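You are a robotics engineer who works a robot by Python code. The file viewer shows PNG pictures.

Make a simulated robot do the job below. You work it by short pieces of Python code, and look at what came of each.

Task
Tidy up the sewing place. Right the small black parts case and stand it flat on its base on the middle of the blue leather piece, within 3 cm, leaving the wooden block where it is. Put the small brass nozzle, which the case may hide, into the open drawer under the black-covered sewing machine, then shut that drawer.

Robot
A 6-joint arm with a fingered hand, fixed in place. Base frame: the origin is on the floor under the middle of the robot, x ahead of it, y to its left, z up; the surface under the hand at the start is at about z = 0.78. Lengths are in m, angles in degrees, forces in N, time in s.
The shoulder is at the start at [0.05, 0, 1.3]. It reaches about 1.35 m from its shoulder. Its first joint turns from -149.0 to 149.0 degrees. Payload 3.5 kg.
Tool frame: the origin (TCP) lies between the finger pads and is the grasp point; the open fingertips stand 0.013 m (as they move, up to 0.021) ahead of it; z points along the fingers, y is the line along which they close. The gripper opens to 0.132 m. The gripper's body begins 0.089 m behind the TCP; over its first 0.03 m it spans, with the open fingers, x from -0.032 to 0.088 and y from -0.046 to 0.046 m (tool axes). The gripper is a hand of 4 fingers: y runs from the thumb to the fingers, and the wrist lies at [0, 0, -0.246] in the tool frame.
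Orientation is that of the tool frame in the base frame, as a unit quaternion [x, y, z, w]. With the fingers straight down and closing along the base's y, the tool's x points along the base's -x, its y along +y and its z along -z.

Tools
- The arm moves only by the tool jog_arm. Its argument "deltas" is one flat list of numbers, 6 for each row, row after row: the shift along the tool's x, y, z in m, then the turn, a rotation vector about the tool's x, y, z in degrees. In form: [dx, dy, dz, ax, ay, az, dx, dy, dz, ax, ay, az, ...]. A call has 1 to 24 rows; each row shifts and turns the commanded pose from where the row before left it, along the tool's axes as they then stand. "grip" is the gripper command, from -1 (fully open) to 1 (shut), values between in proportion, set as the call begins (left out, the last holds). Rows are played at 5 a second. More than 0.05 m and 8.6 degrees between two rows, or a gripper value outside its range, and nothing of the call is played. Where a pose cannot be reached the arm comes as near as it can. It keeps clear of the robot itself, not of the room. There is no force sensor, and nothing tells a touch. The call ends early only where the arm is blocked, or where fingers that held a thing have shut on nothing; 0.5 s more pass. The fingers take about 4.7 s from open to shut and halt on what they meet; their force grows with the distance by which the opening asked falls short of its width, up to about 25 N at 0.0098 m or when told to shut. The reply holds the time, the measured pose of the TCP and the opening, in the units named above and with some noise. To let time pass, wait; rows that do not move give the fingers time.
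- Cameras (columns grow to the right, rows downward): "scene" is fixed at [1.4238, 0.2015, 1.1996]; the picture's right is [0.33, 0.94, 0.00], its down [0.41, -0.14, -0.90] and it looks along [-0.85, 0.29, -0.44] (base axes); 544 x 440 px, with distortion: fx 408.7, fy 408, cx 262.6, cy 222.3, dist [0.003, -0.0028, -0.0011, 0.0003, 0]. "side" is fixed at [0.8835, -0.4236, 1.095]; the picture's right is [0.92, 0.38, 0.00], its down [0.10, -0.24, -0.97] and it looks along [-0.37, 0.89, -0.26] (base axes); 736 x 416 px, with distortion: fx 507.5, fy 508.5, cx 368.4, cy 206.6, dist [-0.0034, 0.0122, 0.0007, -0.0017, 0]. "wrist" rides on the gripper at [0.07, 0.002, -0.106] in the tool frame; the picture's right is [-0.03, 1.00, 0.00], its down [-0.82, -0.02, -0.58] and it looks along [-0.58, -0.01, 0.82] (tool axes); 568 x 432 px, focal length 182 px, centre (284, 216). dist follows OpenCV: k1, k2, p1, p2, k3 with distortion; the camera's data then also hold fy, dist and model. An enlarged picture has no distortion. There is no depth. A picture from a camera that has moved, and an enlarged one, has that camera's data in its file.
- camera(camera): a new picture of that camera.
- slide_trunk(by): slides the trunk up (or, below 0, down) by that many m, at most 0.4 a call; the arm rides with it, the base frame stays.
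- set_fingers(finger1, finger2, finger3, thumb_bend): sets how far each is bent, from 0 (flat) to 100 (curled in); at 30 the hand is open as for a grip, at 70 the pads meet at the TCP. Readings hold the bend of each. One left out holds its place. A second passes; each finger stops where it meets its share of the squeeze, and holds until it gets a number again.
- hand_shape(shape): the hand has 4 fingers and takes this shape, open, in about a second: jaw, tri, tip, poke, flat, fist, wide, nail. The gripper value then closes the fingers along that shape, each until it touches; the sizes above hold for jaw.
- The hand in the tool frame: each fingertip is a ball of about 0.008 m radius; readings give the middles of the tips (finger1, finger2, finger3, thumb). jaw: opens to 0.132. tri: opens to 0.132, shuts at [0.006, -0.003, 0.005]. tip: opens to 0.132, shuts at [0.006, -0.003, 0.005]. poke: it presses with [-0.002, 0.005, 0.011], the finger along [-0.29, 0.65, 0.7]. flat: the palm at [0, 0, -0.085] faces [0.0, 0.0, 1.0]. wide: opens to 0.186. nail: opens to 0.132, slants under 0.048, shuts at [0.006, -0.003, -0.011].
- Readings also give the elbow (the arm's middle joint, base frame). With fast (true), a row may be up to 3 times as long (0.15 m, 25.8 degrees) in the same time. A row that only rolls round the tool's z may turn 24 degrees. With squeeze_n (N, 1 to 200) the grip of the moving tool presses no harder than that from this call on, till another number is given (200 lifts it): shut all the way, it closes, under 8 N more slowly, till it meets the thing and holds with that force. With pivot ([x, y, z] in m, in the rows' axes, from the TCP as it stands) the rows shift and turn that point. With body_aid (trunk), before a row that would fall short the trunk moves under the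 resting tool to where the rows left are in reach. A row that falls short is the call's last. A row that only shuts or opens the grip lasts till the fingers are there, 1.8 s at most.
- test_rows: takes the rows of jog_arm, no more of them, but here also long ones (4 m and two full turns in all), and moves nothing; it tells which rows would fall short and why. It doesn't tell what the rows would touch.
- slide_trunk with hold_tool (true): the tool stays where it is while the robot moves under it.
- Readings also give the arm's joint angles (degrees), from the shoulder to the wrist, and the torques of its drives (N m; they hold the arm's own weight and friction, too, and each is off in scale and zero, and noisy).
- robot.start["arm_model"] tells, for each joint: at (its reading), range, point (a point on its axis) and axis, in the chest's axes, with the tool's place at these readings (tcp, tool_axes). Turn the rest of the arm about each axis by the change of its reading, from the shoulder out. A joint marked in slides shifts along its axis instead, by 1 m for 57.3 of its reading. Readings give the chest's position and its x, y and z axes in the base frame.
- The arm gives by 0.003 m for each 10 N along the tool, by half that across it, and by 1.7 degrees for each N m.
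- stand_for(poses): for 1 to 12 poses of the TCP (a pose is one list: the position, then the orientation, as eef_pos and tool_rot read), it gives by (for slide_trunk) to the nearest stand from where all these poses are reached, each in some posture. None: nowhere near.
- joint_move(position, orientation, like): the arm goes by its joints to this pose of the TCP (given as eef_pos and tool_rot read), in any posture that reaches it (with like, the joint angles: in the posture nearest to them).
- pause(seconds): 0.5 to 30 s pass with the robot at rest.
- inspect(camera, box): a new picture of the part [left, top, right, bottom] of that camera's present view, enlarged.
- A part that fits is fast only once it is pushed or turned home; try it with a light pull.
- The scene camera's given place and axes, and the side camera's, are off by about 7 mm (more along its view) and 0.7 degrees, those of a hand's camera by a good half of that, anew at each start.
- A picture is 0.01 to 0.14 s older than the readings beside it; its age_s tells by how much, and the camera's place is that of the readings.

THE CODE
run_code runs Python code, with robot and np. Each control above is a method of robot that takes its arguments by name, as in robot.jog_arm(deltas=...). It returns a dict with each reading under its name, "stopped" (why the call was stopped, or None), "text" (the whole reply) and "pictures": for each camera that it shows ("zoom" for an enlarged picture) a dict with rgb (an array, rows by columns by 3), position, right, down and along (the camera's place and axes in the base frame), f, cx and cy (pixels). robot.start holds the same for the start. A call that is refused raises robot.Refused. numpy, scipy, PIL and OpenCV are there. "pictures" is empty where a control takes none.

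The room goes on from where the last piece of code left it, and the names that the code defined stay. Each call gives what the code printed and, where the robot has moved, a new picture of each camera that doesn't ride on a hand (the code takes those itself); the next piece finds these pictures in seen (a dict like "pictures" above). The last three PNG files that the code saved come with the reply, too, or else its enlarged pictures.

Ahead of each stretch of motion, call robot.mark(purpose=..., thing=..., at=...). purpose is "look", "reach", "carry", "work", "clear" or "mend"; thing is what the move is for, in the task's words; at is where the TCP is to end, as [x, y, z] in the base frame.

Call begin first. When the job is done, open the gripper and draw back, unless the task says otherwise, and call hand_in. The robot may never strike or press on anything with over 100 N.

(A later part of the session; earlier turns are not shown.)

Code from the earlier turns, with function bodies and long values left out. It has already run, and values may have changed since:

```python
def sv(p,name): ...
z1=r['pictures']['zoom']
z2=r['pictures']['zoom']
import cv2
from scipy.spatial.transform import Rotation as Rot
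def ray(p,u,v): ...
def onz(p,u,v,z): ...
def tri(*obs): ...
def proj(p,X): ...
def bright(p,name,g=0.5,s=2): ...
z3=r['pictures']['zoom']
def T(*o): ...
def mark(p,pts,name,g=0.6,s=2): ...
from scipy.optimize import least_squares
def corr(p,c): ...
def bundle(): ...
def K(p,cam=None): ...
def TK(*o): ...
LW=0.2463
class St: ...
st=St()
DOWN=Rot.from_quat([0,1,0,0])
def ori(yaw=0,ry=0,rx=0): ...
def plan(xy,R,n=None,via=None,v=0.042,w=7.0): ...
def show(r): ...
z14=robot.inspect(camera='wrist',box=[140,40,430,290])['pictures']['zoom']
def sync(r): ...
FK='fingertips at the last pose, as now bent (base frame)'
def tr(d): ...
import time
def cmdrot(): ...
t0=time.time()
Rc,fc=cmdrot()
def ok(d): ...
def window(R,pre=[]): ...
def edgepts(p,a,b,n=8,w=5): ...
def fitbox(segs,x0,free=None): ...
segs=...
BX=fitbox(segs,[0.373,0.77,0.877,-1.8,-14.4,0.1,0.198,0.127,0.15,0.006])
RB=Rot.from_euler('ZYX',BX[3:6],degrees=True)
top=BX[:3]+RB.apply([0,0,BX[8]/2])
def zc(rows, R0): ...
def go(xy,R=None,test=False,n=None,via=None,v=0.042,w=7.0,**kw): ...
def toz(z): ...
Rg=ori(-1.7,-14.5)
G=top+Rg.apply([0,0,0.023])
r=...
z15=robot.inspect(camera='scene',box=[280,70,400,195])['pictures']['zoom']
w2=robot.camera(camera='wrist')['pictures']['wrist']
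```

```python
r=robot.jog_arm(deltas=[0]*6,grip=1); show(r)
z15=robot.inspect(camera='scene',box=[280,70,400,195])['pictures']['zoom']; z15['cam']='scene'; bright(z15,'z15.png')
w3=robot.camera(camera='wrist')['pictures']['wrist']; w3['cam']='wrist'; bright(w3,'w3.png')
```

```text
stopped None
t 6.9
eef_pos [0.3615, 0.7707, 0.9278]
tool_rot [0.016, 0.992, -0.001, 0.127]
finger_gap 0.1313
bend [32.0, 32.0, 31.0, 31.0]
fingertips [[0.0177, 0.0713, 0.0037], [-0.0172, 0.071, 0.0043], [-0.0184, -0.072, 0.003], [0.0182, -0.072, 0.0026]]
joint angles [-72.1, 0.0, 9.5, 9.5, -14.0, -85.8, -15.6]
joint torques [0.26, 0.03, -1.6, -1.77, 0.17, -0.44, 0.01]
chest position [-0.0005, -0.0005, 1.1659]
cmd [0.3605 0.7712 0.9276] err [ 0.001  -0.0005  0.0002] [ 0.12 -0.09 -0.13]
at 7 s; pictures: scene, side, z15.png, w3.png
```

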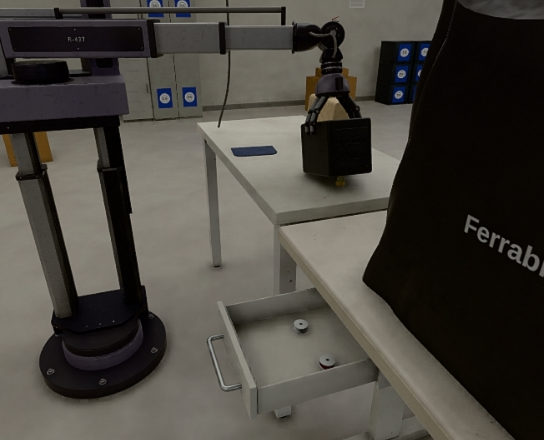

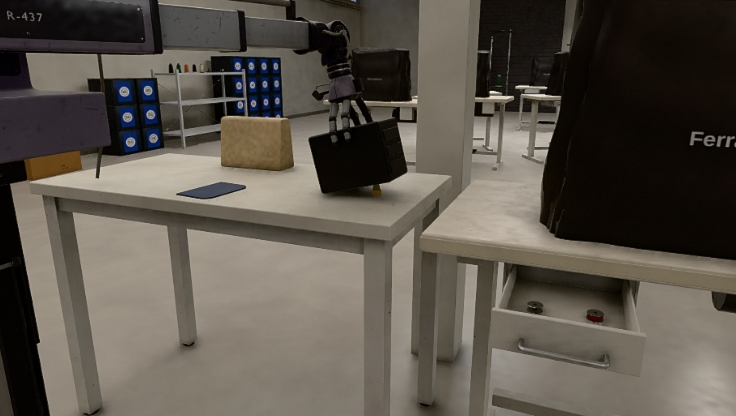

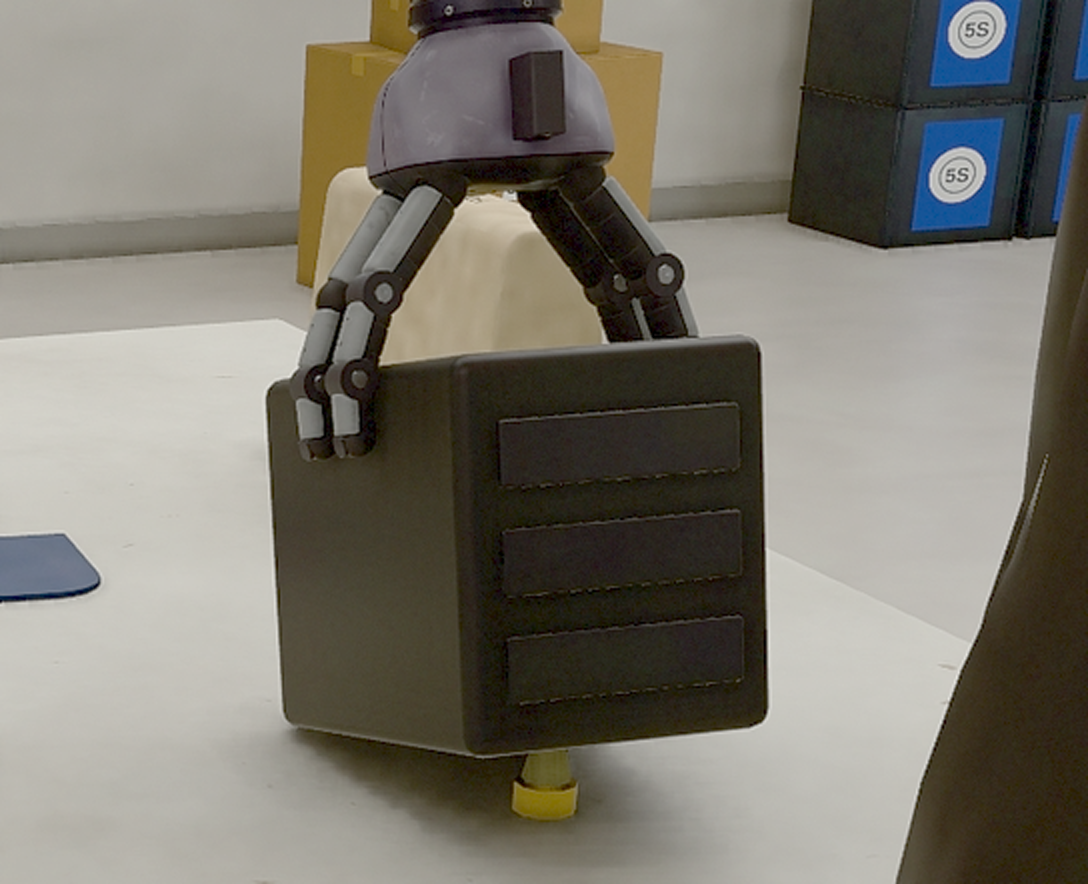

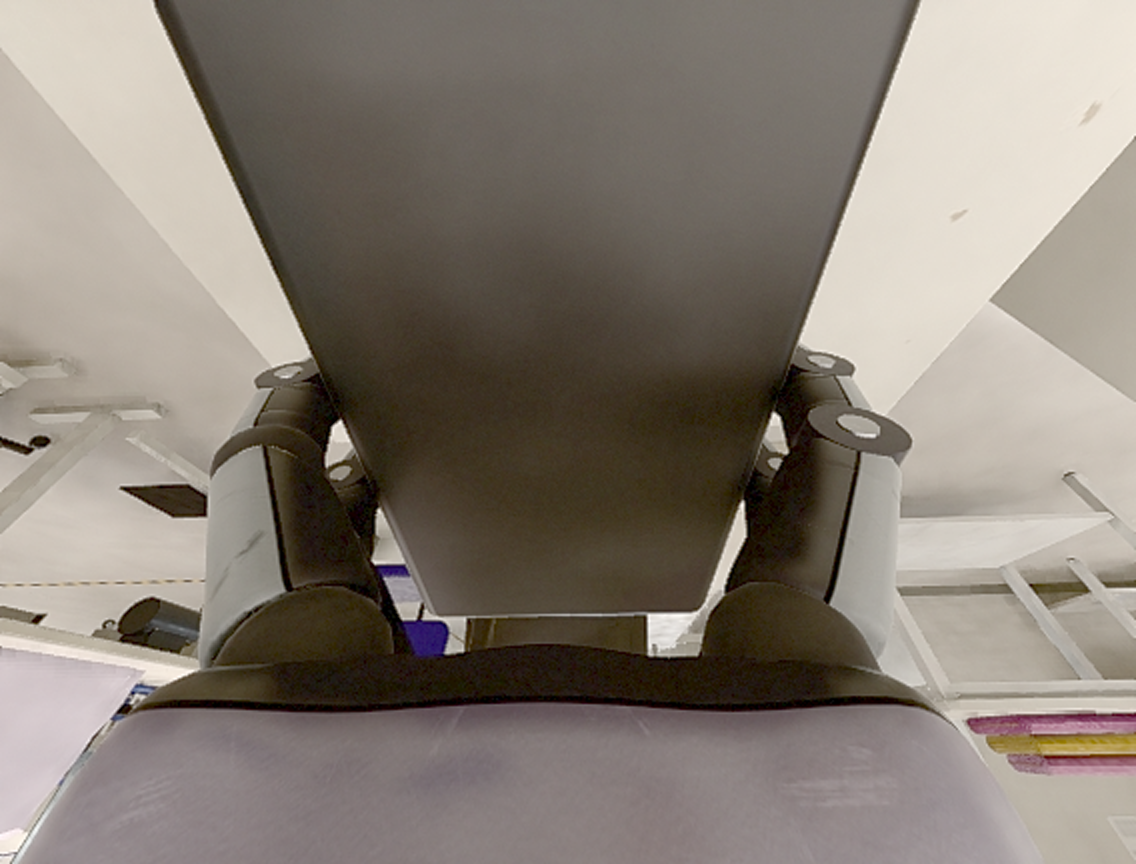

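```python
LC=np.array([0.009,0.638])
robot.mark(purpose='carry',thing='small black parts case',at=[0.009,0.638,0.910])
r=toz(0.978)
def Z(cam,box,name=None,g=0.5):
    z=robot.inspect(camera=cam,box=box)['pictures']['zoom']; z['cam']=cam
    if name: bright(z,name,g)
    return z
def Wp(name=None,g=0.5):
    z=robot.camera(camera='wrist')['pictures']['wrist']; z['cam']='wrist'
    if name: bright(z,name,g)
    return z
z16=Z('side',[290,85,430,210],'z16.png'); w4=Wp('w4.png')
```

```text
stopped None
t 8.1
eef_pos [0.3617, 0.7707, 0.9797]
tool_rot [0.015, 0.992, -0.001, 0.125]
finger_gap 0.1229
bend [32.0, 32.0, 32.0, 33.0]
fingertips [[0.0177, 0.0713, 0.0037], [-0.0172, 0.071, 0.0043], [-0.0184, -0.072, 0.0039], [0.0179, -0.0733, 0.0031]]
joint angles [-72.0, 0.0, 9.5, 9.5, -13.8, -85.9, -15.8]
joint torques [-0.27, 0.05, -0.12, -0.2, -0.9, 0.21, 0.01]
chest position [0.0011, 0.0001, 1.2179]
cmd [0.3605 0.7712 0.978 ] err [ 0.0012 -0.0005  0.0017] [ 0.11  0.13 -0.02]
at 8 s; pictures: scene, side, z16.png, w4.png
```

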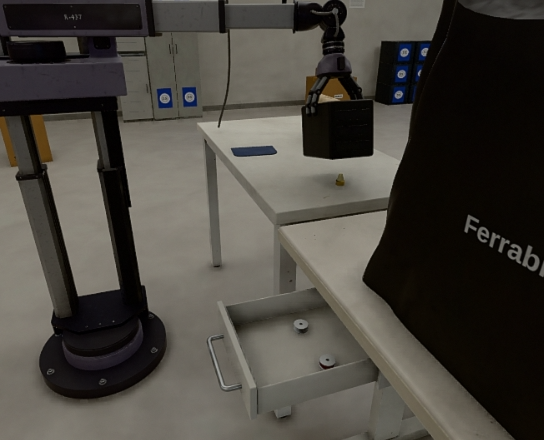

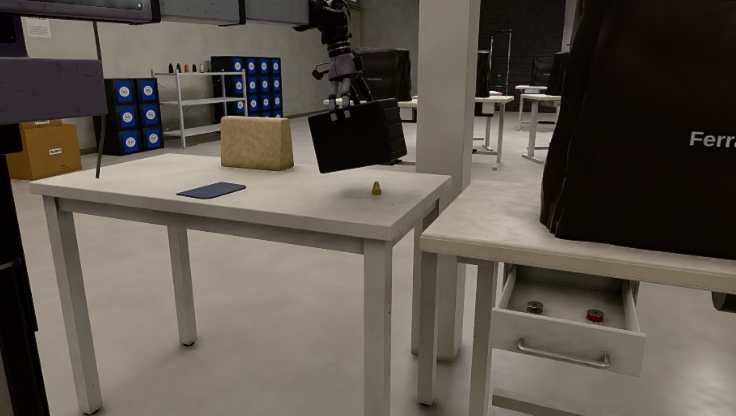

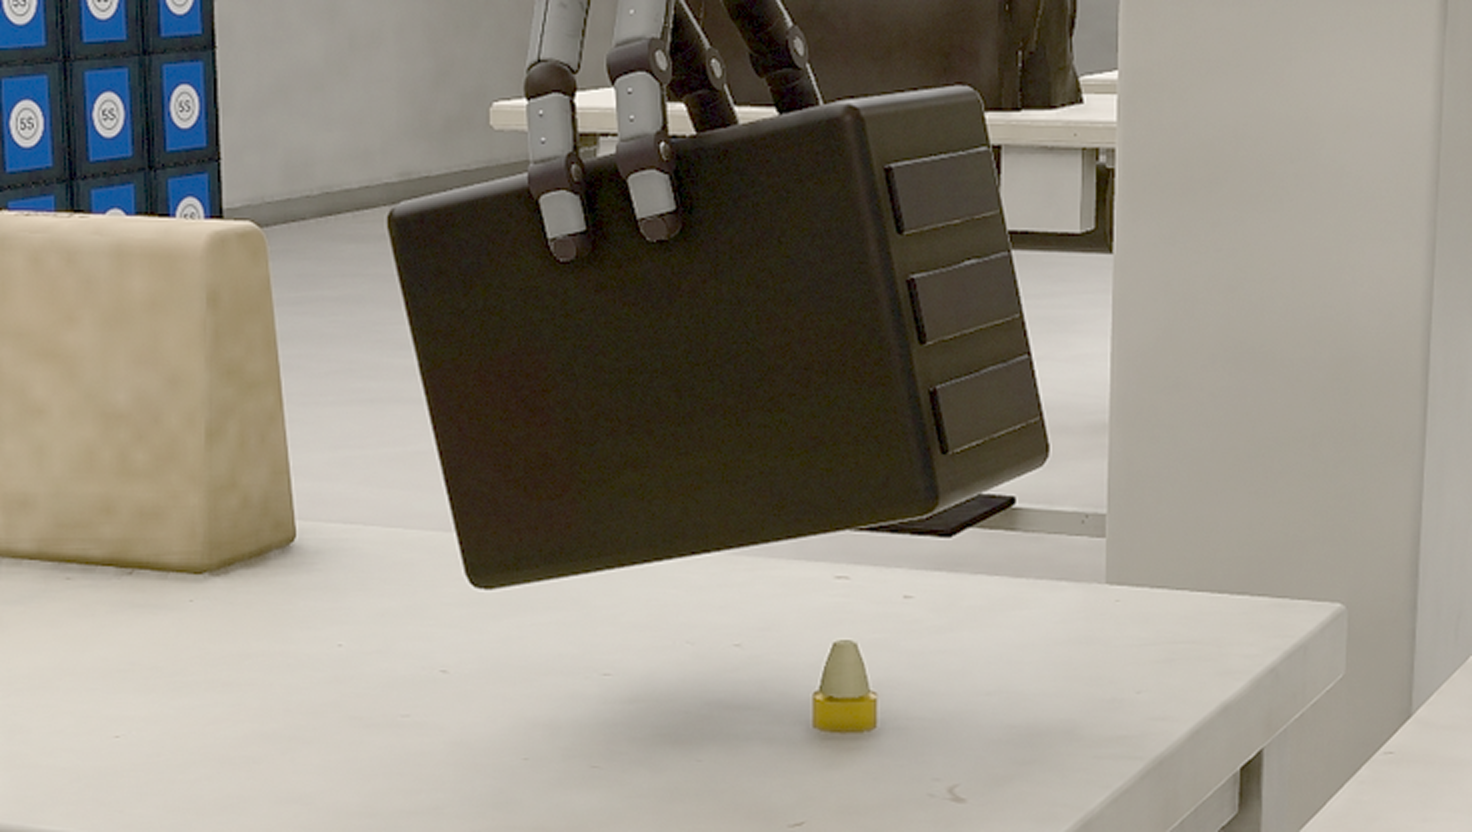

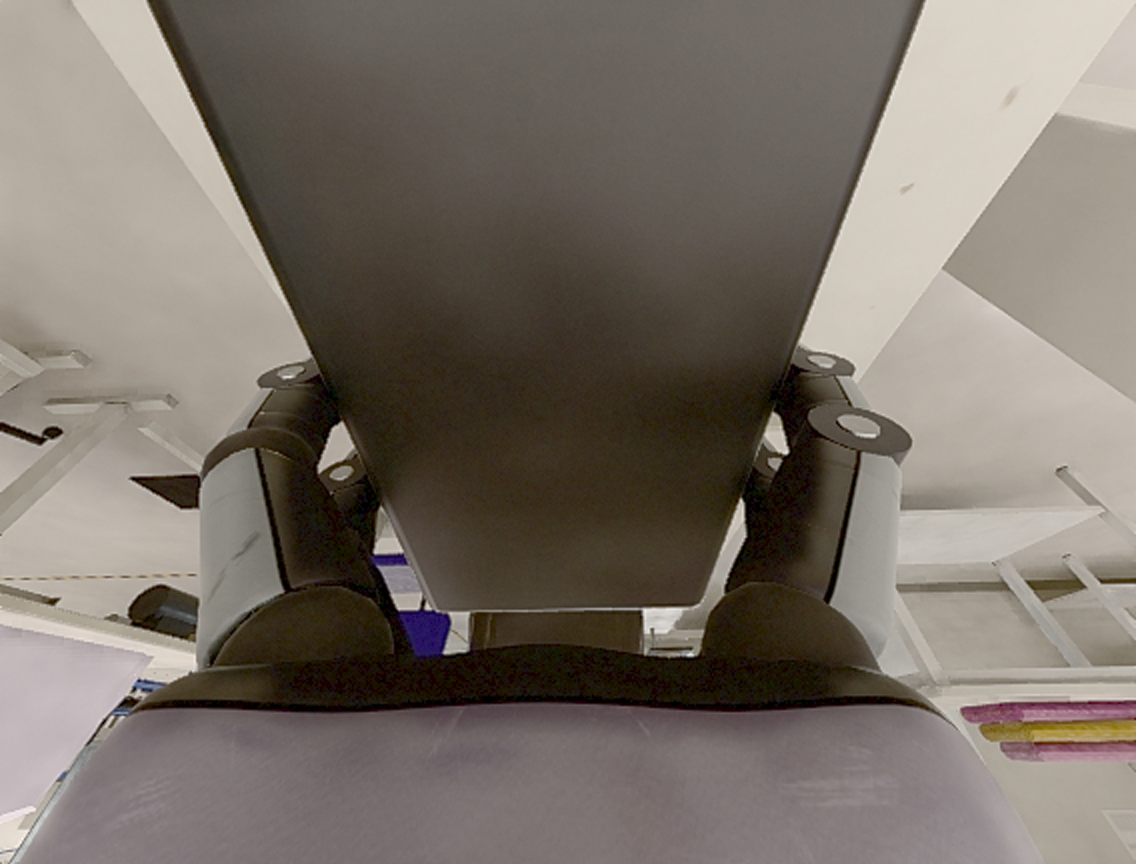

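```python
segs=[(w4,(155,20),(300,330)),(w4,(916,20),(808,320)),(w4,(450,610),(690,606)),
(z16,(390,235),(465,565)),(z16,(405,202),(515,176)),(z16,(500,586),(840,531)),(z16,(1012,270),(1046,440)),(z16,(955,503),(1035,470))]
x0=BX.copy(); x0[2]+=0.05
B2=fitbox(segs,x0,free=[0,1,2,3,4,5])
Rt=Rot.from_quat(r['tool_rot']); Rb=Rot.from_euler('ZYX',B2[3:6],degrees=True)
rel=Rt.inv()*Rb; off=Rt.inv().apply(B2[:3]-r['eef_pos']); print(off)
Rp=Rot.from_euler('z',-7,degrees=True)*rel.inv(); Pp=np.r_[LC,0.782+BX[8]/2]-Rp.apply(off); print(Pp,(Rp*DOWN.inv()).as_euler('ZYX',degrees=True))
assert abs(B2[4]+13.5)<2 and np.linalg.norm(Pp[:2]-LC)<0.01
robot.mark(purpose='carry',thing='small black parts case',at=[float(a) for a in Pp])
r=go(Pp[:2],Rp,v=0.036)
z17=Z('side',[140,90,290,210],'z17.png'); z18=Z('scene',[195,70,315,170],'z18.png'); w5=Wp('w5.png')
```

```text
[ 3.72300e-01  7.70800e-01  9.26800e-01 -2.37870e+00 -1.33575e+01
 -7.86200e-01  2.00500e-01  1.30500e-01  1.51100e-01  8.00000e-03]
[-0.2 -0.2 -0.2  0.2  0.2 -0.1  0.3 -0. ]
[0.00284263 0.00028185 0.05385309]
[0.0107377  0.63654073 0.91144052] [-6.40060813 -1.01385804  1.03701671]
rows 13 zc [-0.0007  0.001   0.0006 -0.0007] every row is in reach
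stopped None
t 9.5
eef_pos [0.2775, 0.7386, 0.9758]
tool_rot [0.025, 0.995, -0.001, 0.099]
finger_gap 0.1229
bend [32.0, 32.0, 32.0, 33.0]
fingertips [[0.0177, 0.0713, 0.0037], [-0.0172, 0.071, 0.0043], [-0.0184, -0.072, 0.0039], [0.0179, -0.0733, 0.0031]]
joint angles [-76.4, 0.0, 8.0, 8.0, -11.1, -87.6, -10.5]
joint torques [0.63, 0.02, 0.3, 0.2, -0.58, 0.04, -0.04]
chest position [0.0009, -0.0002, 1.2179]
cmd [0.0107 0.6365 0.9719] err [0.2668 0.1021 0.0039] [ -1.7  -10.24   3.4 ]
Traceback (most recent call last):
  File "code21", line 11, in <module>
    r=go(Pp[:2],Rp,v=0.036)
  File "code18", line 33, in go
    if bad or r['stopped']: raise RuntimeError(str(bad)+str(r['stopped']))
                            ^^^^^^^^^^^^^^^^^^^^^^^^^^^^^^^^^^^^^^^^^^^^^^
RuntimeError: ["out of reach, approached as far as the arm can: row 4 (row 4: the arm can't take that pose from this posture; short by 0.011 m and 0.0 degrees)"]None
at 10 s; pictures: scene, side
```

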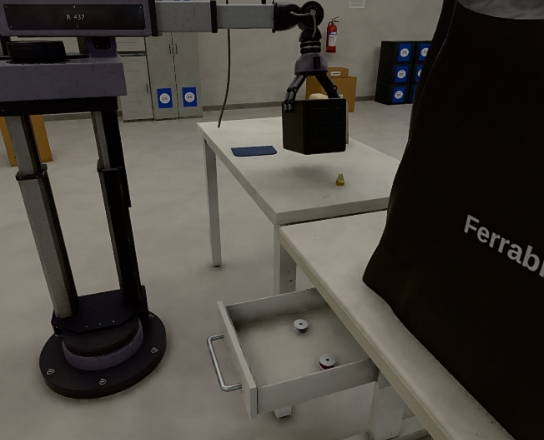

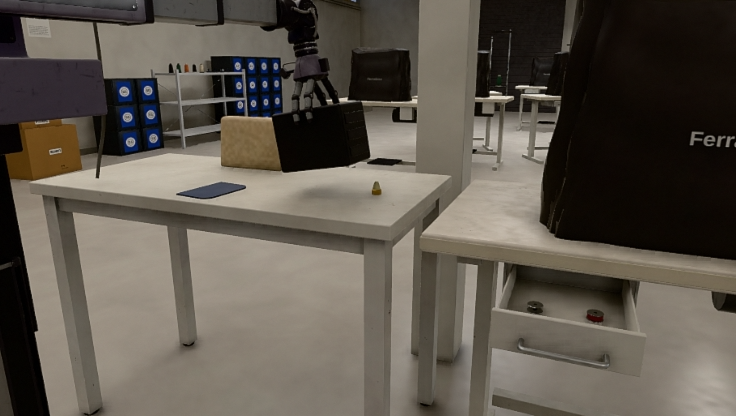

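```python
print(st.last['text'])
sync(st.last)
for i in range(3):
    Rc,fc=cmdrot(); print((Rc*st.R.inv()).as_rotvec(degrees=True).round(3), (fc-Rc.apply(np.mean(st.last['fingertips'],axis=0))).round(4))
print(window(Rc))
st.R=Rc
rows,P,Q=plan(Pp[:2],Rp,v=0.036)
def scan(rows,R0):
    Q=R0
    for a in rows[:-1]: Q=Q*Rot.from_rotvec(a[3:],degrees=True)
    s=''
    for m in np.arange(-0.006,0.0061,0.0005):
        rr=np.array(rows); rr[-1,:3]+=Q.inv().apply([0,0,m]); s+='#' if ok(rr) else '.'
    return s
for k in (1,2,3,5,7,9,len(rows)): print(k,scan(rows[:k],Rc))
```

```text
t: 9.5
eef_pos: [0.2775, 0.7386, 0.9758]
tool_rot: [0.025, 0.995, -0.001, 0.099]
finger_gap: 0.1229
shape: wide
bend: [32.0, 32.0, 32.0, 33.0]
fingertips: [[0.0177, 0.0713, 0.0037], [-0.0172, 0.071, 0.0043], [-0.0184, -0.072, 0.0039], [0.0179, -0.0733, 0.0031]]
joint angles: [-76.4, 0.0, 8.0, 8.0, -11.1, -87.6, -10.5]
joint torques: [0.63, 0.02, 0.3, 0.2, -0.58, 0.04, -0.04]
elbow: [0.2044, 0.6417, 1.2202]
out of reach, approached as far as the arm can: row 4 (row 4: the arm can't take that pose from this posture; short by 0.011 m and 0.0 degrees)
joints allow a turn about the tool's z of: [180.0, -160.0]
trunk travel left (down, up): [-0.881, 0.089]
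chest position: [0.0009, -0.0002, 1.2179]
chest axes: [[1.0, 0.0, -0.0001], [0.0, 1.0, -0.0005], [0.0001, 0.0005, 1.0]]
[0.195 0.027 0.03 ] [0.2761 0.737  0.9727]
[0.195 0.027 0.03 ] [0.2761 0.737  0.9727]
[0.195 0.027 0.03 ] [0.2761 0.737  0.9727]
[-0.0026249999999999997, 0.0033750000000000004]
1 ........##########.......
2 ........###########......
3 ...........##########....
5 ..............##########.
7 .........................
9 .........................
10 .........................
at 10 s; pictures: scene, side
```

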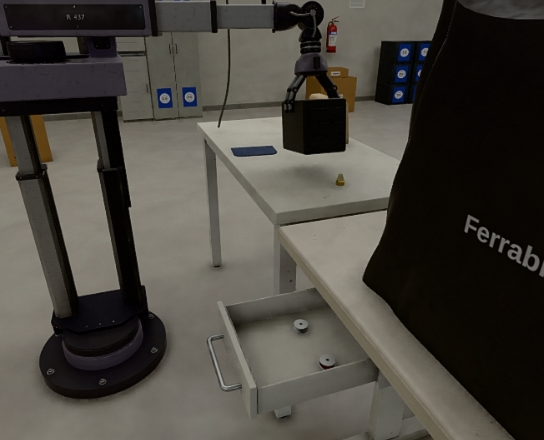

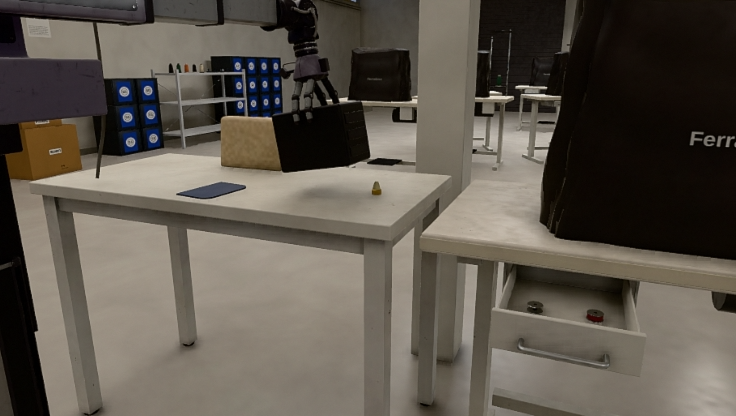

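```python
def scan2(rows,R0,rng=0.012,stp=0.0005):
    Q=R0
    for a in rows[:-1]: Q=Q*Rot.from_rotvec(a[3:],degrees=True)
    g=[]
    for m in np.arange(-rng,rng+1e-6,stp):
        rr=np.array(rows,float); rr[-1,:3]+=Q.inv().apply([0,0,m])
        if ok(rr): g.append(round(m,4))
    return (g[0],g[-1],len(g)) if g else None
for d in ([-0.2,0,0],[0.2,0,0],[0,-0.2,0],[0,0.2,0]):
    print(d,scan2([np.r_[Rc.inv().apply(d),0,0,0]],Rc))
one=plan(Pp[:2],Rp,n=1)[0]; print(one,scan2(one,Rc))
W=st.P-Rc.apply([0,0,LW]); one=plan((W+Rp.apply([0,0,LW]))[:2],Rp,n=1)[0]; print(one,scan2(one,Rc))
print(rows.round(4)); 
for k in (1,3,5,10): print(tr(rows[:k])['text'])
```

```text
[-0.2, 0, 0] (np.float64(0.001), np.float64(0.005), 9)
[0.2, 0, 0] (np.float64(0.001), np.float64(0.005), 9)
[0, -0.2, 0] (np.float64(0.0005), np.float64(0.005), 10)
[0, 0.2, 0] (np.float64(-0.0005), np.float64(0.005), 10)
[[ 0.25708996 -0.11514171 -0.04740927 -0.28892851 10.2623608   3.60682125]] (np.float64(0.0015), np.float64(0.0045), 7)
[[ 4.38115821e-02  2.61895699e-03 -3.94204915e-03 -2.88928505e-01
   1.02623608e+01  3.60682125e+00]] (np.float64(-0.002), np.float64(0.0025), 10)
[[ 1.0700e-02 -4.9000e-03 -1.8000e-03 -1.2000e-02  4.2760e-01  1.5030e-01]
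 [ 2.1400e-02 -9.7000e-03 -3.5000e-03 -2.4100e-02  8.5520e-01  3.0060e-01]
 [ 3.2200e-02 -1.4700e-02 -4.9000e-03 -3.6100e-02  1.2828e+00  4.5090e-01]
 [ 3.2200e-02 -1.5000e-02 -4.3000e-03 -3.6100e-02  1.2828e+00  4.5090e-01]
 [ 3.2100e-02 -1.5200e-02 -3.7000e-03 -3.6100e-02  1.2828e+00  4.5090e-01]
 [ 3.2100e-02 -1.5400e-02 -3.1000e-03 -3.6100e-02  1.2828e+00  4.5090e-01]
 [ 3.2000e-02 -1.5600e-02 -2.6000e-03 -3.6100e-02  1.2828e+00  4.5090e-01]
 [ 3.1900e-02 -1.5800e-02 -2.0000e-03 -3.6100e-02  1.2828e+00  4.5090e-01]
 [ 2.1200e-02 -1.0700e-02 -9.0000e-04 -2.4100e-02  8.5520e-01  3.0060e-01]
 [ 1.0600e-02 -5.4000e-03 -3.0000e-04 -1.2000e-02  4.2760e-01  1.5030e-01]]
every row is in reach
fingertips at the last pose, as now bent (base frame): [[0.252, 0.805, 0.965], [0.287, 0.803, 0.972], [0.279, 0.66, 0.971], [0.244, 0.661, 0.965]]
every row is in reach
fingertips at the last pose, as now bent (base frame): [[0.197, 0.783, 0.965], [0.232, 0.781, 0.97], [0.223, 0.638, 0.969], [0.187, 0.64, 0.964]]
would fall short: row 5 (row 5: the arm can't take that pose from this posture; short by 0.025 m and 1.0 degrees; no clear posture reaches the last pose from here; with body_aid the robot looks for a place from which the rows are in reach)
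fingertips at the last pose, as now bent (base frame): [[0.131, 0.758, 0.964], [0.167, 0.755, 0.968], [0.155, 0.612, 0.966], [0.119, 0.614, 0.963]]
would fall short: row 5 (row 5: the arm can't take that pose from this posture; short by 0.025 m and 1.0 degrees; no clear posture reaches the last pose from here; with body_aid the robot looks for a place from which the rows are in reach)
fingertips at the last pose, as now bent (base frame): [[-0.001, 0.707, 0.965], [0.035, 0.703, 0.965], [0.019, 0.561, 0.963], [-0.017, 0.564, 0.963]]
at 10 s; pictures: scene, side
```

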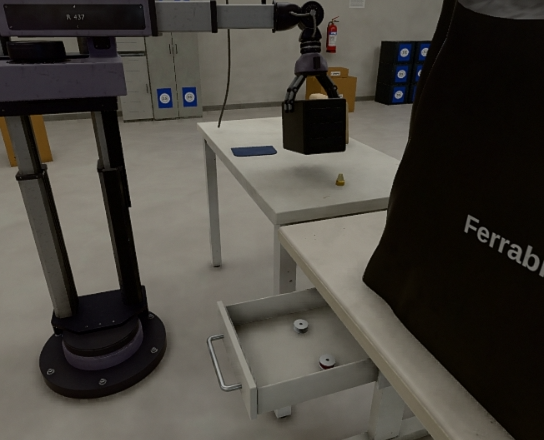

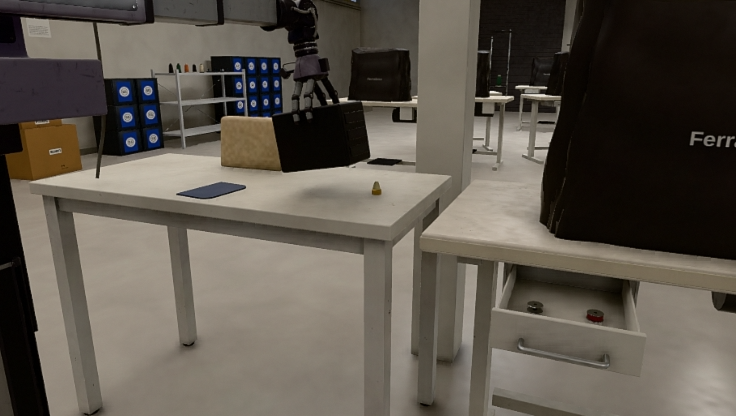

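```python
def zc(rows,R0):
    Q=R0
    for a in rows[:-1]: Q=Q*Rot.from_rotvec(a[3:],degrees=True)
    def good(m):
        rr=np.array(rows,float); rr[-1,:3]+=Q.inv().apply([0,0,m]); return ok(rr)
    seed=next((m for m in (0,.002,-.002,.004,-.004) if good(m)),None)
    if seed is None: raise RuntimeError('no window: '+tr(rows)['text'])
    e=[]
    for sg in (-1,1):
        lo,hi=0,0.0064
        for i in range(4):
            m=(lo+hi)/2
            if good(seed+sg*m): lo=m
            else: hi=m
        e.append(seed+sg*(lo+hi)/2)
    return float(np.mean(e))
def go(xy,R=None,test=False,n=None,via=None,v=0.042,w=7.0,**kw):
    Rt=st.R if R is None else R
    P0,R0=st.P,st.R
    st.P=np.array(st.last['eef_pos']); Rc,fc=cmdrot(); st.R=Rc
    rows,P,Q=plan(xy,Rt,n,via,v,w); m=len(rows); st.P,st.R=P0,R0
    A=Rc; cs=[]
    for i in range(m):
        c=zc(rows[:i+1],Rc); cs.append(c); rows[i,:3]+=A.inv().apply([0,0,c]); A=A*Rot.from_rotvec(rows[i,3:],degrees=True)
    t=tr(rows); print('rows',m,'zc',np.round(np.cumsum(cs),4),t['text'].split('\n')[0])
    if test: print(P.round(4),t['text']); return
    assert 'every row' in t['text']
    r=robot.jog_arm(deltas=[float(a) for a in rows.ravel()],**kw); st.P,st.R=P,Q; show(r)
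    print('commanded tips: foreseen',np.mean(t[FK],axis=0).round(4),'now',np.mean(tr([0]*6)[FK],axis=0).round(4))
    r['bad']=[l for l in r['text'].split('\n') if 'reach' in l or 'block' in l]; print(r['bad'])
    return r
r=go(Pp[:2],Rp,v=0.036)
z17=Z('side',[140,90,290,210],'z17.png'); z18=Z('scene',[195,70,315,170],'z18.png'); w5=Wp('w5.png')
```

```text
rows 10 zc [0.0002 0.0006 0.0018 0.0018 0.0034 0.0034 0.0032 0.0024 0.003  0.0028] every row is in reach
stopped None
t 11.1
eef_pos [0.1564, 0.6907, 0.9728]
tool_rot [0.039, 0.997, 0.004, 0.061]
finger_gap 0.1229
bend [32.0, 32.0, 32.0, 33.0]
fingertips [[0.0177, 0.0713, 0.0037], [-0.0172, 0.071, 0.0043], [-0.0184, -0.072, 0.0039], [0.0179, -0.0733, 0.0031]]
joint angles [-83.7, 0.0, 6.1, 6.1, -6.9, -88.9, -1.7]
joint torques [0.75, 0.0, 0.22, 0.18, -0.35, -0.03, -0.04]
chest position [0.0007, -0.0002, 1.2174]
cmd [0.0107 0.6365 0.9711] err [0.1457 0.0542 0.0017] [-0.87 -5.9   1.85]
commanded tips: foreseen [0.009  0.6342 0.9665] now [0.1535 0.6892 0.9662]
["out of reach, approached as far as the arm can: row 5 (row 5: the arm can't take that pose from this posture; short by 0.012 m and 0.0 degrees)"]
at 11 s; pictures: scene, side, z17.png, z18.png, w5.png
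```

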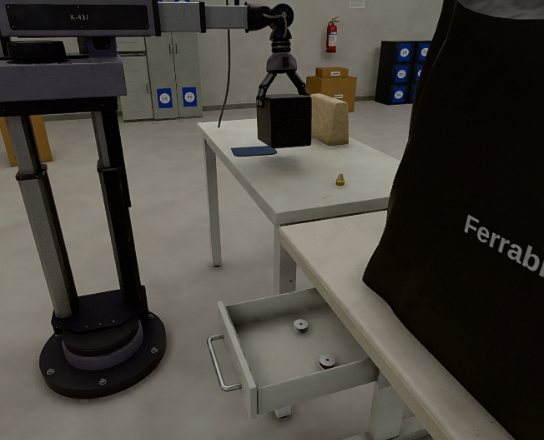

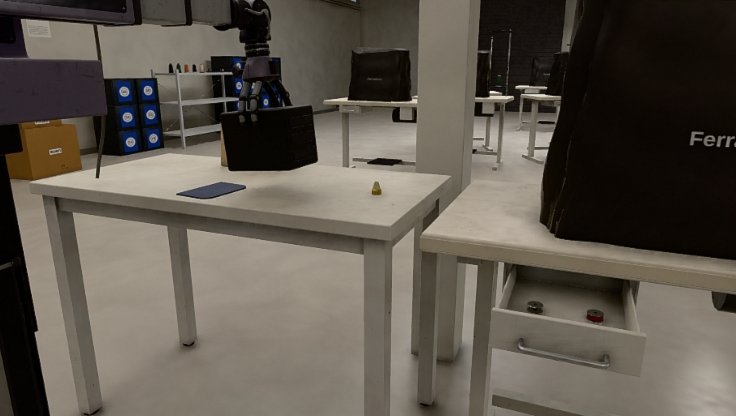

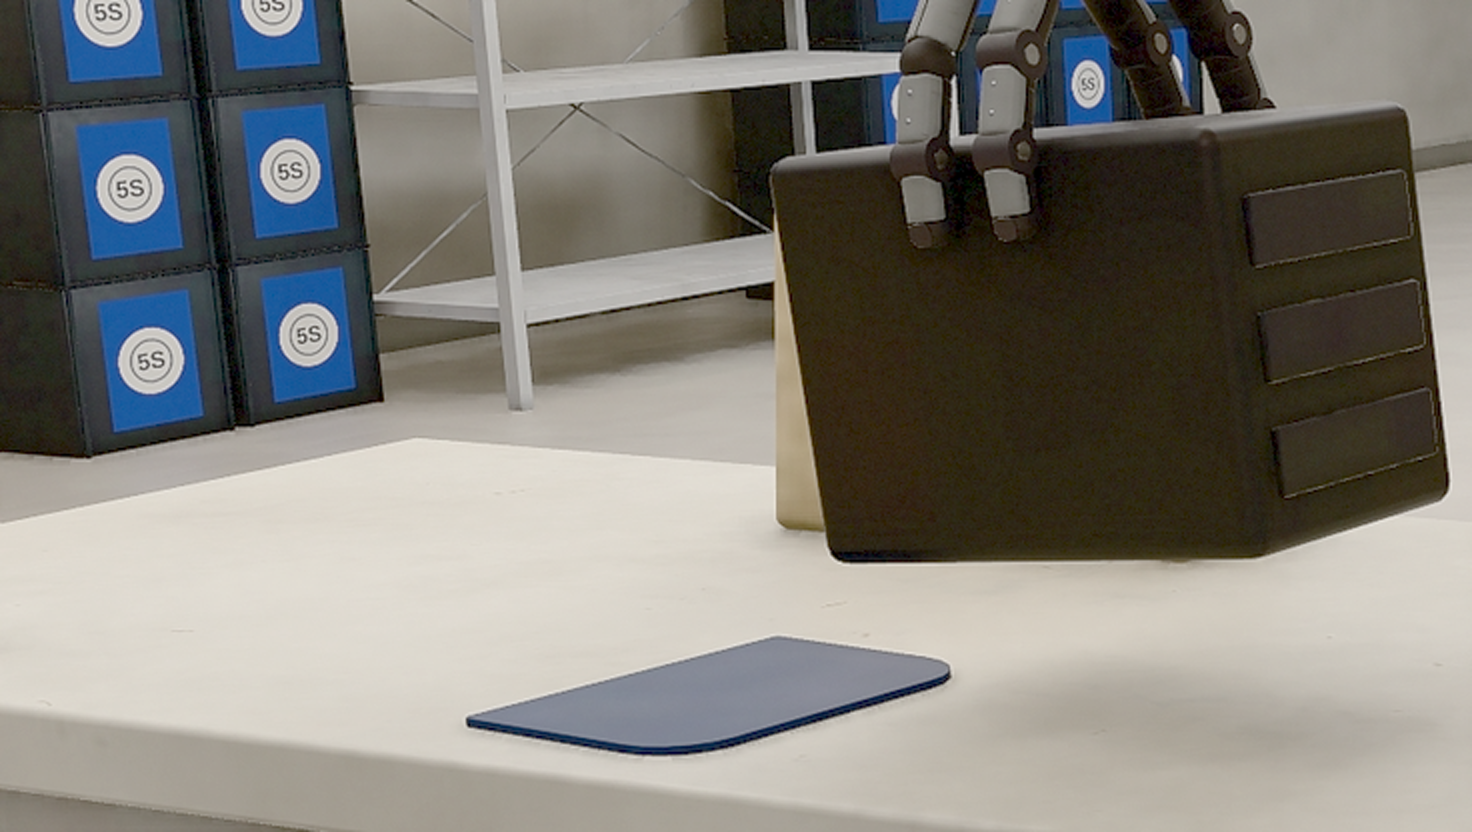

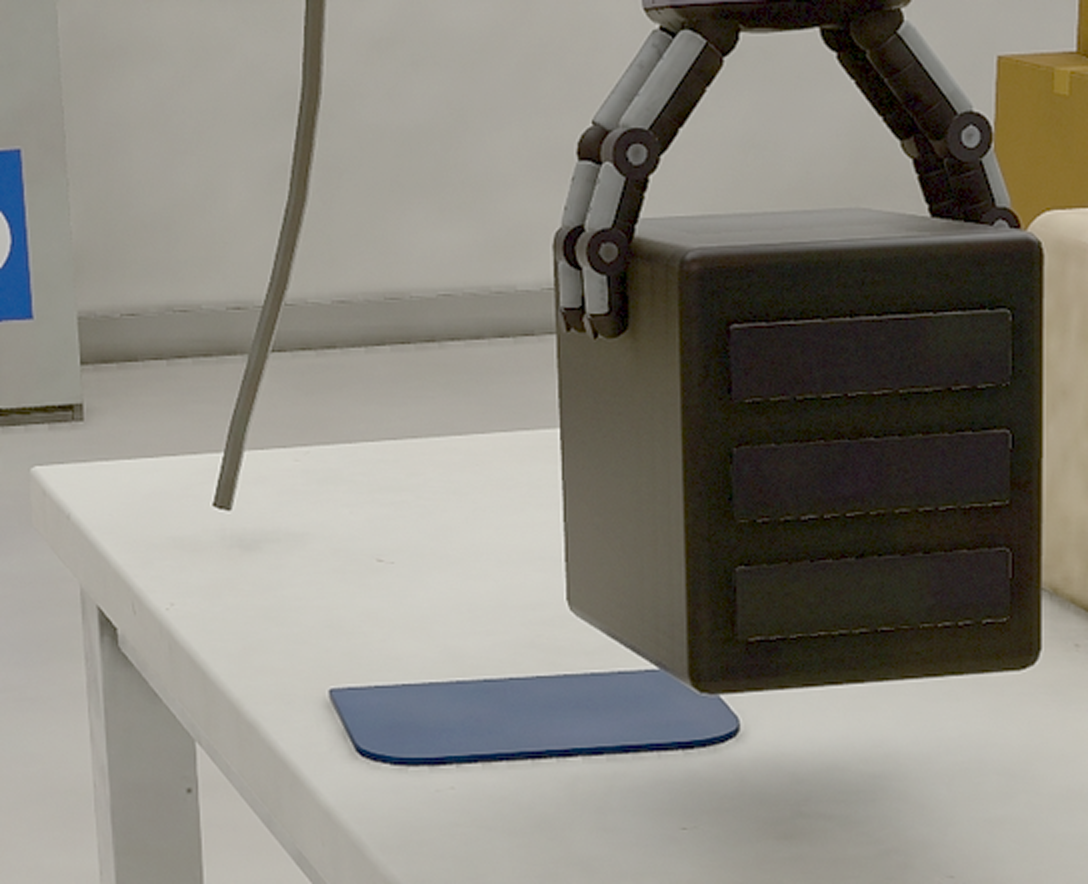

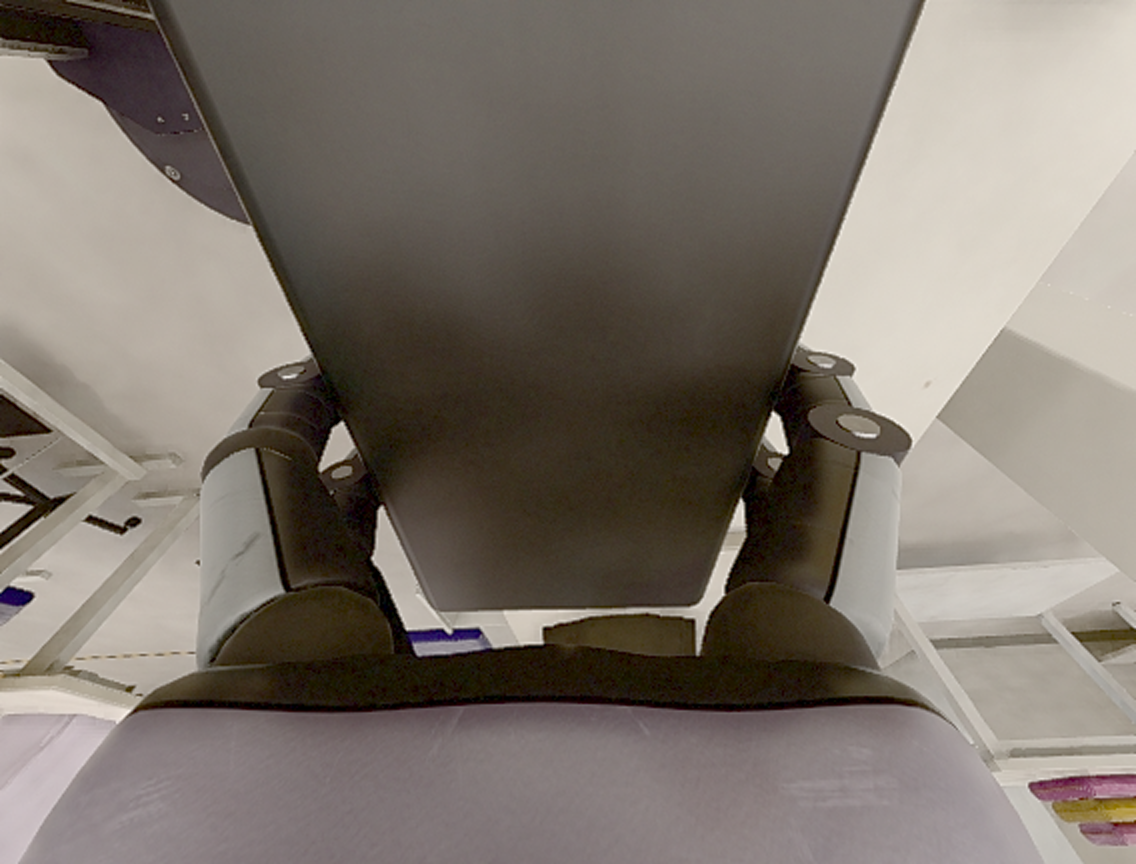

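```python
def jm(xy,R,dzs=(0,-0.0015,0.0015,-0.003,0.003)):
    r0=st.last; Pm=np.array(r0['eef_pos']); Rm=Rot.from_quat(r0['tool_rot'])
    z=(Pm-Rm.apply([0,0,LW])+R.apply([0,0,LW]))[2]
    for dz in dzs:
        try:
            r=robot.joint_move(position=[float(xy[0]),float(xy[1]),float(z+dz)],orientation=[float(a) for a in R.as_quat()],like=[float(a) for a in r0['joint angles']])
            st.P=np.r_[xy,z]; st.R=R; show(r); return r
        except robot.Refused as e: print(dz,'refused',e)
    raise RuntimeError('not moved')
r=jm(Pp[:2],Rp); print(r['text'])
z17=Z('side',[140,90,290,210],'z17.png'); z18=Z('scene',[195,70,315,170],'z18.png'); w5=Wp('w5.png')
```

```text
stopped None
t 12.6
eef_pos [0.0102, 0.6376, 0.9712]
tool_rot [0.056, 0.998, 0.008, 0.011]
finger_gap 0.1229
bend [32.0, 32.0, 32.0, 33.0]
fingertips [[0.0177, 0.0713, 0.0037], [-0.0172, 0.071, 0.0043], [-0.0184, -0.072, 0.0039], [0.0179, -0.0733, 0.0031]]
joint angles [-94.1, 0.0, 4.4, 4.4, -1.4, -89.2, 10.5]
joint torques [0.51, 0.0, 0.39, 0.25, 0.05, -0.03, -0.04]
chest position [0.0008, -0.0004, 1.2177]
cmd [0.0107 0.6365 0.971 ] err [-0.0005  0.0011  0.0002] [-0.07 -0.19 -0.03]
t: 12.6
eef_pos: [0.0102, 0.6376, 0.9712]
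tool_rot: [0.056, 0.998, 0.008, 0.011]
finger_gap: 0.1229
shape: wide
bend: [32.0, 32.0, 32.0, 33.0]
fingertips: [[0.0177, 0.0713, 0.0037], [-0.0172, 0.071, 0.0043], [-0.0184, -0.072, 0.0039], [0.0179, -0.0733, 0.0031]]
joint angles: [-94.1, 0.0, 4.4, 4.4, -1.4, -89.2, 10.5]
joint torques: [0.51, 0.0, 0.39, 0.25, 0.05, -0.03, -0.04]
elbow: [0.0095, 0.532, 1.2186]
trunk travel left (down, up): [-0.881, 0.089]
chest position: [0.0008, -0.0004, 1.2177]
chest axes: [[1.0, 0.0, 0.0], [0.0, 1.0, -0.0004], [0.0, 0.0004, 1.0]]
at 13 s; pictures: scene, side, z17.png, z18.png, w5.png
```

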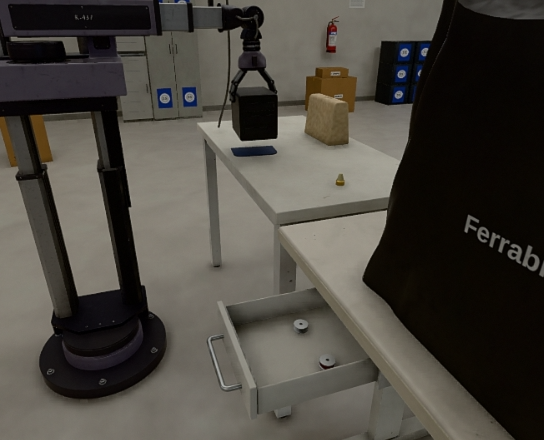

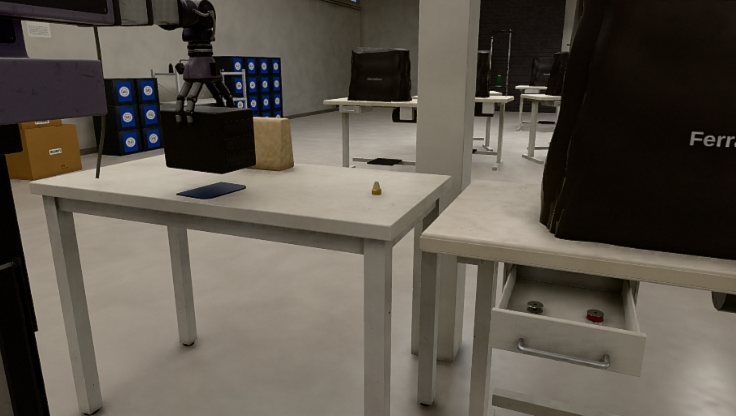

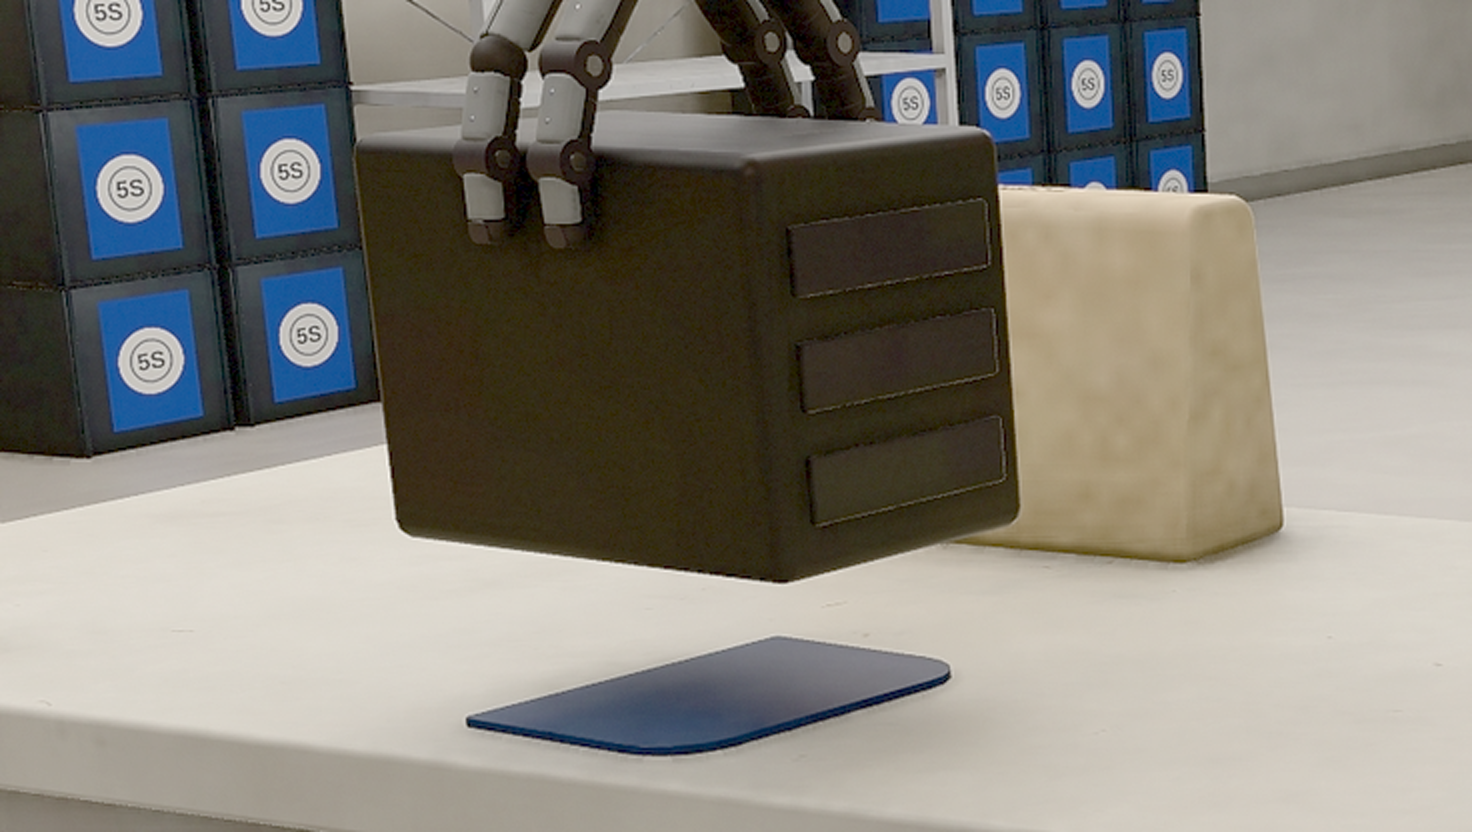

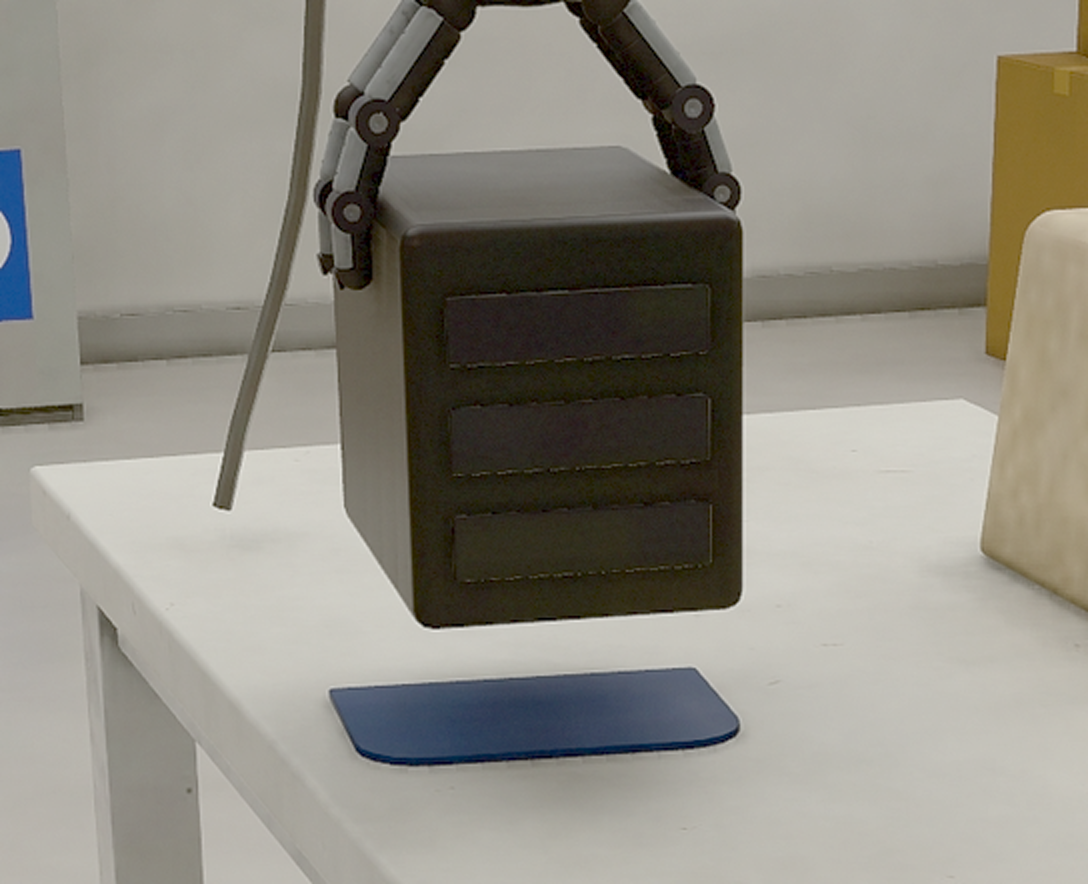

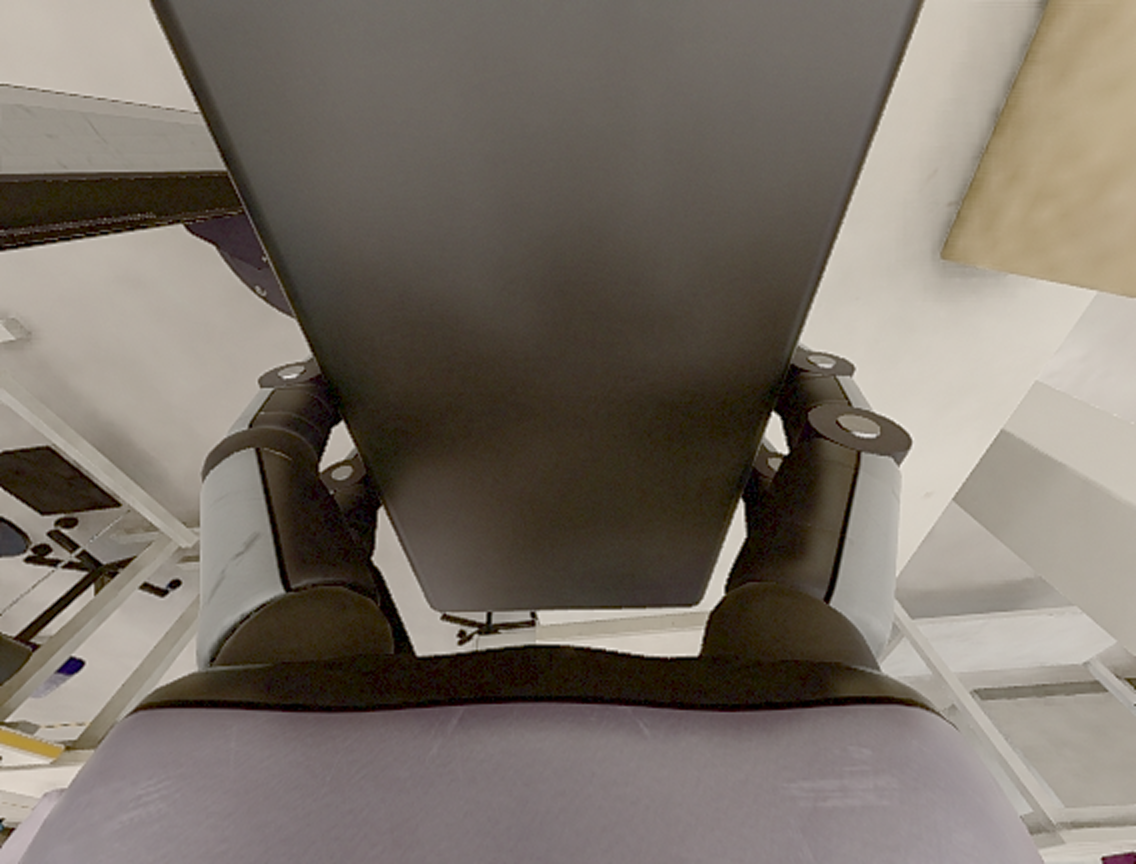

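```python
segs=[(z17,(356,170),(396,510)),(z17,(420,538),(770,581)),(z17,(810,578),(940,544)),(z17,(1001,220),(1018,500)),(z17,(620,111),(740,116)),
(z18,(337,370),(344,500)),(z18,(350,520),(415,615)),(z18,(445,628),(725,608)),(z18,(743,430),(742,590)),(z18,(410,155),(610,147))]
x0=BX.copy(); x0[:6]=[0.009,0.638,0.917,-7,0.1,0.1]
B3=fitbox(segs,x0,free=[0,1,2,3,4,5])
gap=B3[2]-BX[8]/2-0.7817; print('gap',gap)
assert abs(gap-0.06)<0.003 and max(abs(B3[4]),abs(B3[5]))<1.2
r=toz(r['eef_pos'][2]-gap)
z17=Z('side',[140,90,290,210],'z17.png'); z18=Z('scene',[195,70,315,170],'z18.png')
```

```text
[ 6.4000e-03  6.3800e-01  9.1870e-01 -6.4075e+00 -1.9430e-01  5.9720e-01
  2.0050e-01  1.3050e-01  1.5110e-01  8.0000e-03]
[ 0.3  0.1  0.1  0.3 -0.2 -0.1 -0.  -0.2 -0.1  0.2]
gap 0.06143409380542064
stopped None
t 13.9
eef_pos [0.0105, 0.6355, 0.9117]
tool_rot [0.056, 0.998, 0.004, 0.01]
finger_gap 0.1229
bend [32.0, 32.0, 32.0, 33.0]
fingertips [[0.0177, 0.0713, 0.0037], [-0.0172, 0.071, 0.0043], [-0.0184, -0.072, 0.0039], [0.0179, -0.0733, 0.0031]]
joint angles [-94.0, 0.0, 4.5, 4.5, -1.2, -89.7, 10.5]
joint torques [-0.61, 0.01, -0.12, -0.2, 0.0, 0.26, 0.04]
chest position [0.0004, -0.0001, 1.1562]
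cmd [0.0107 0.6365 0.9098] err [-0.0002 -0.001   0.0019] [-0.52 -0.05 -0.04]
at 14 s; pictures: scene, side, z17.png, z18.png
```

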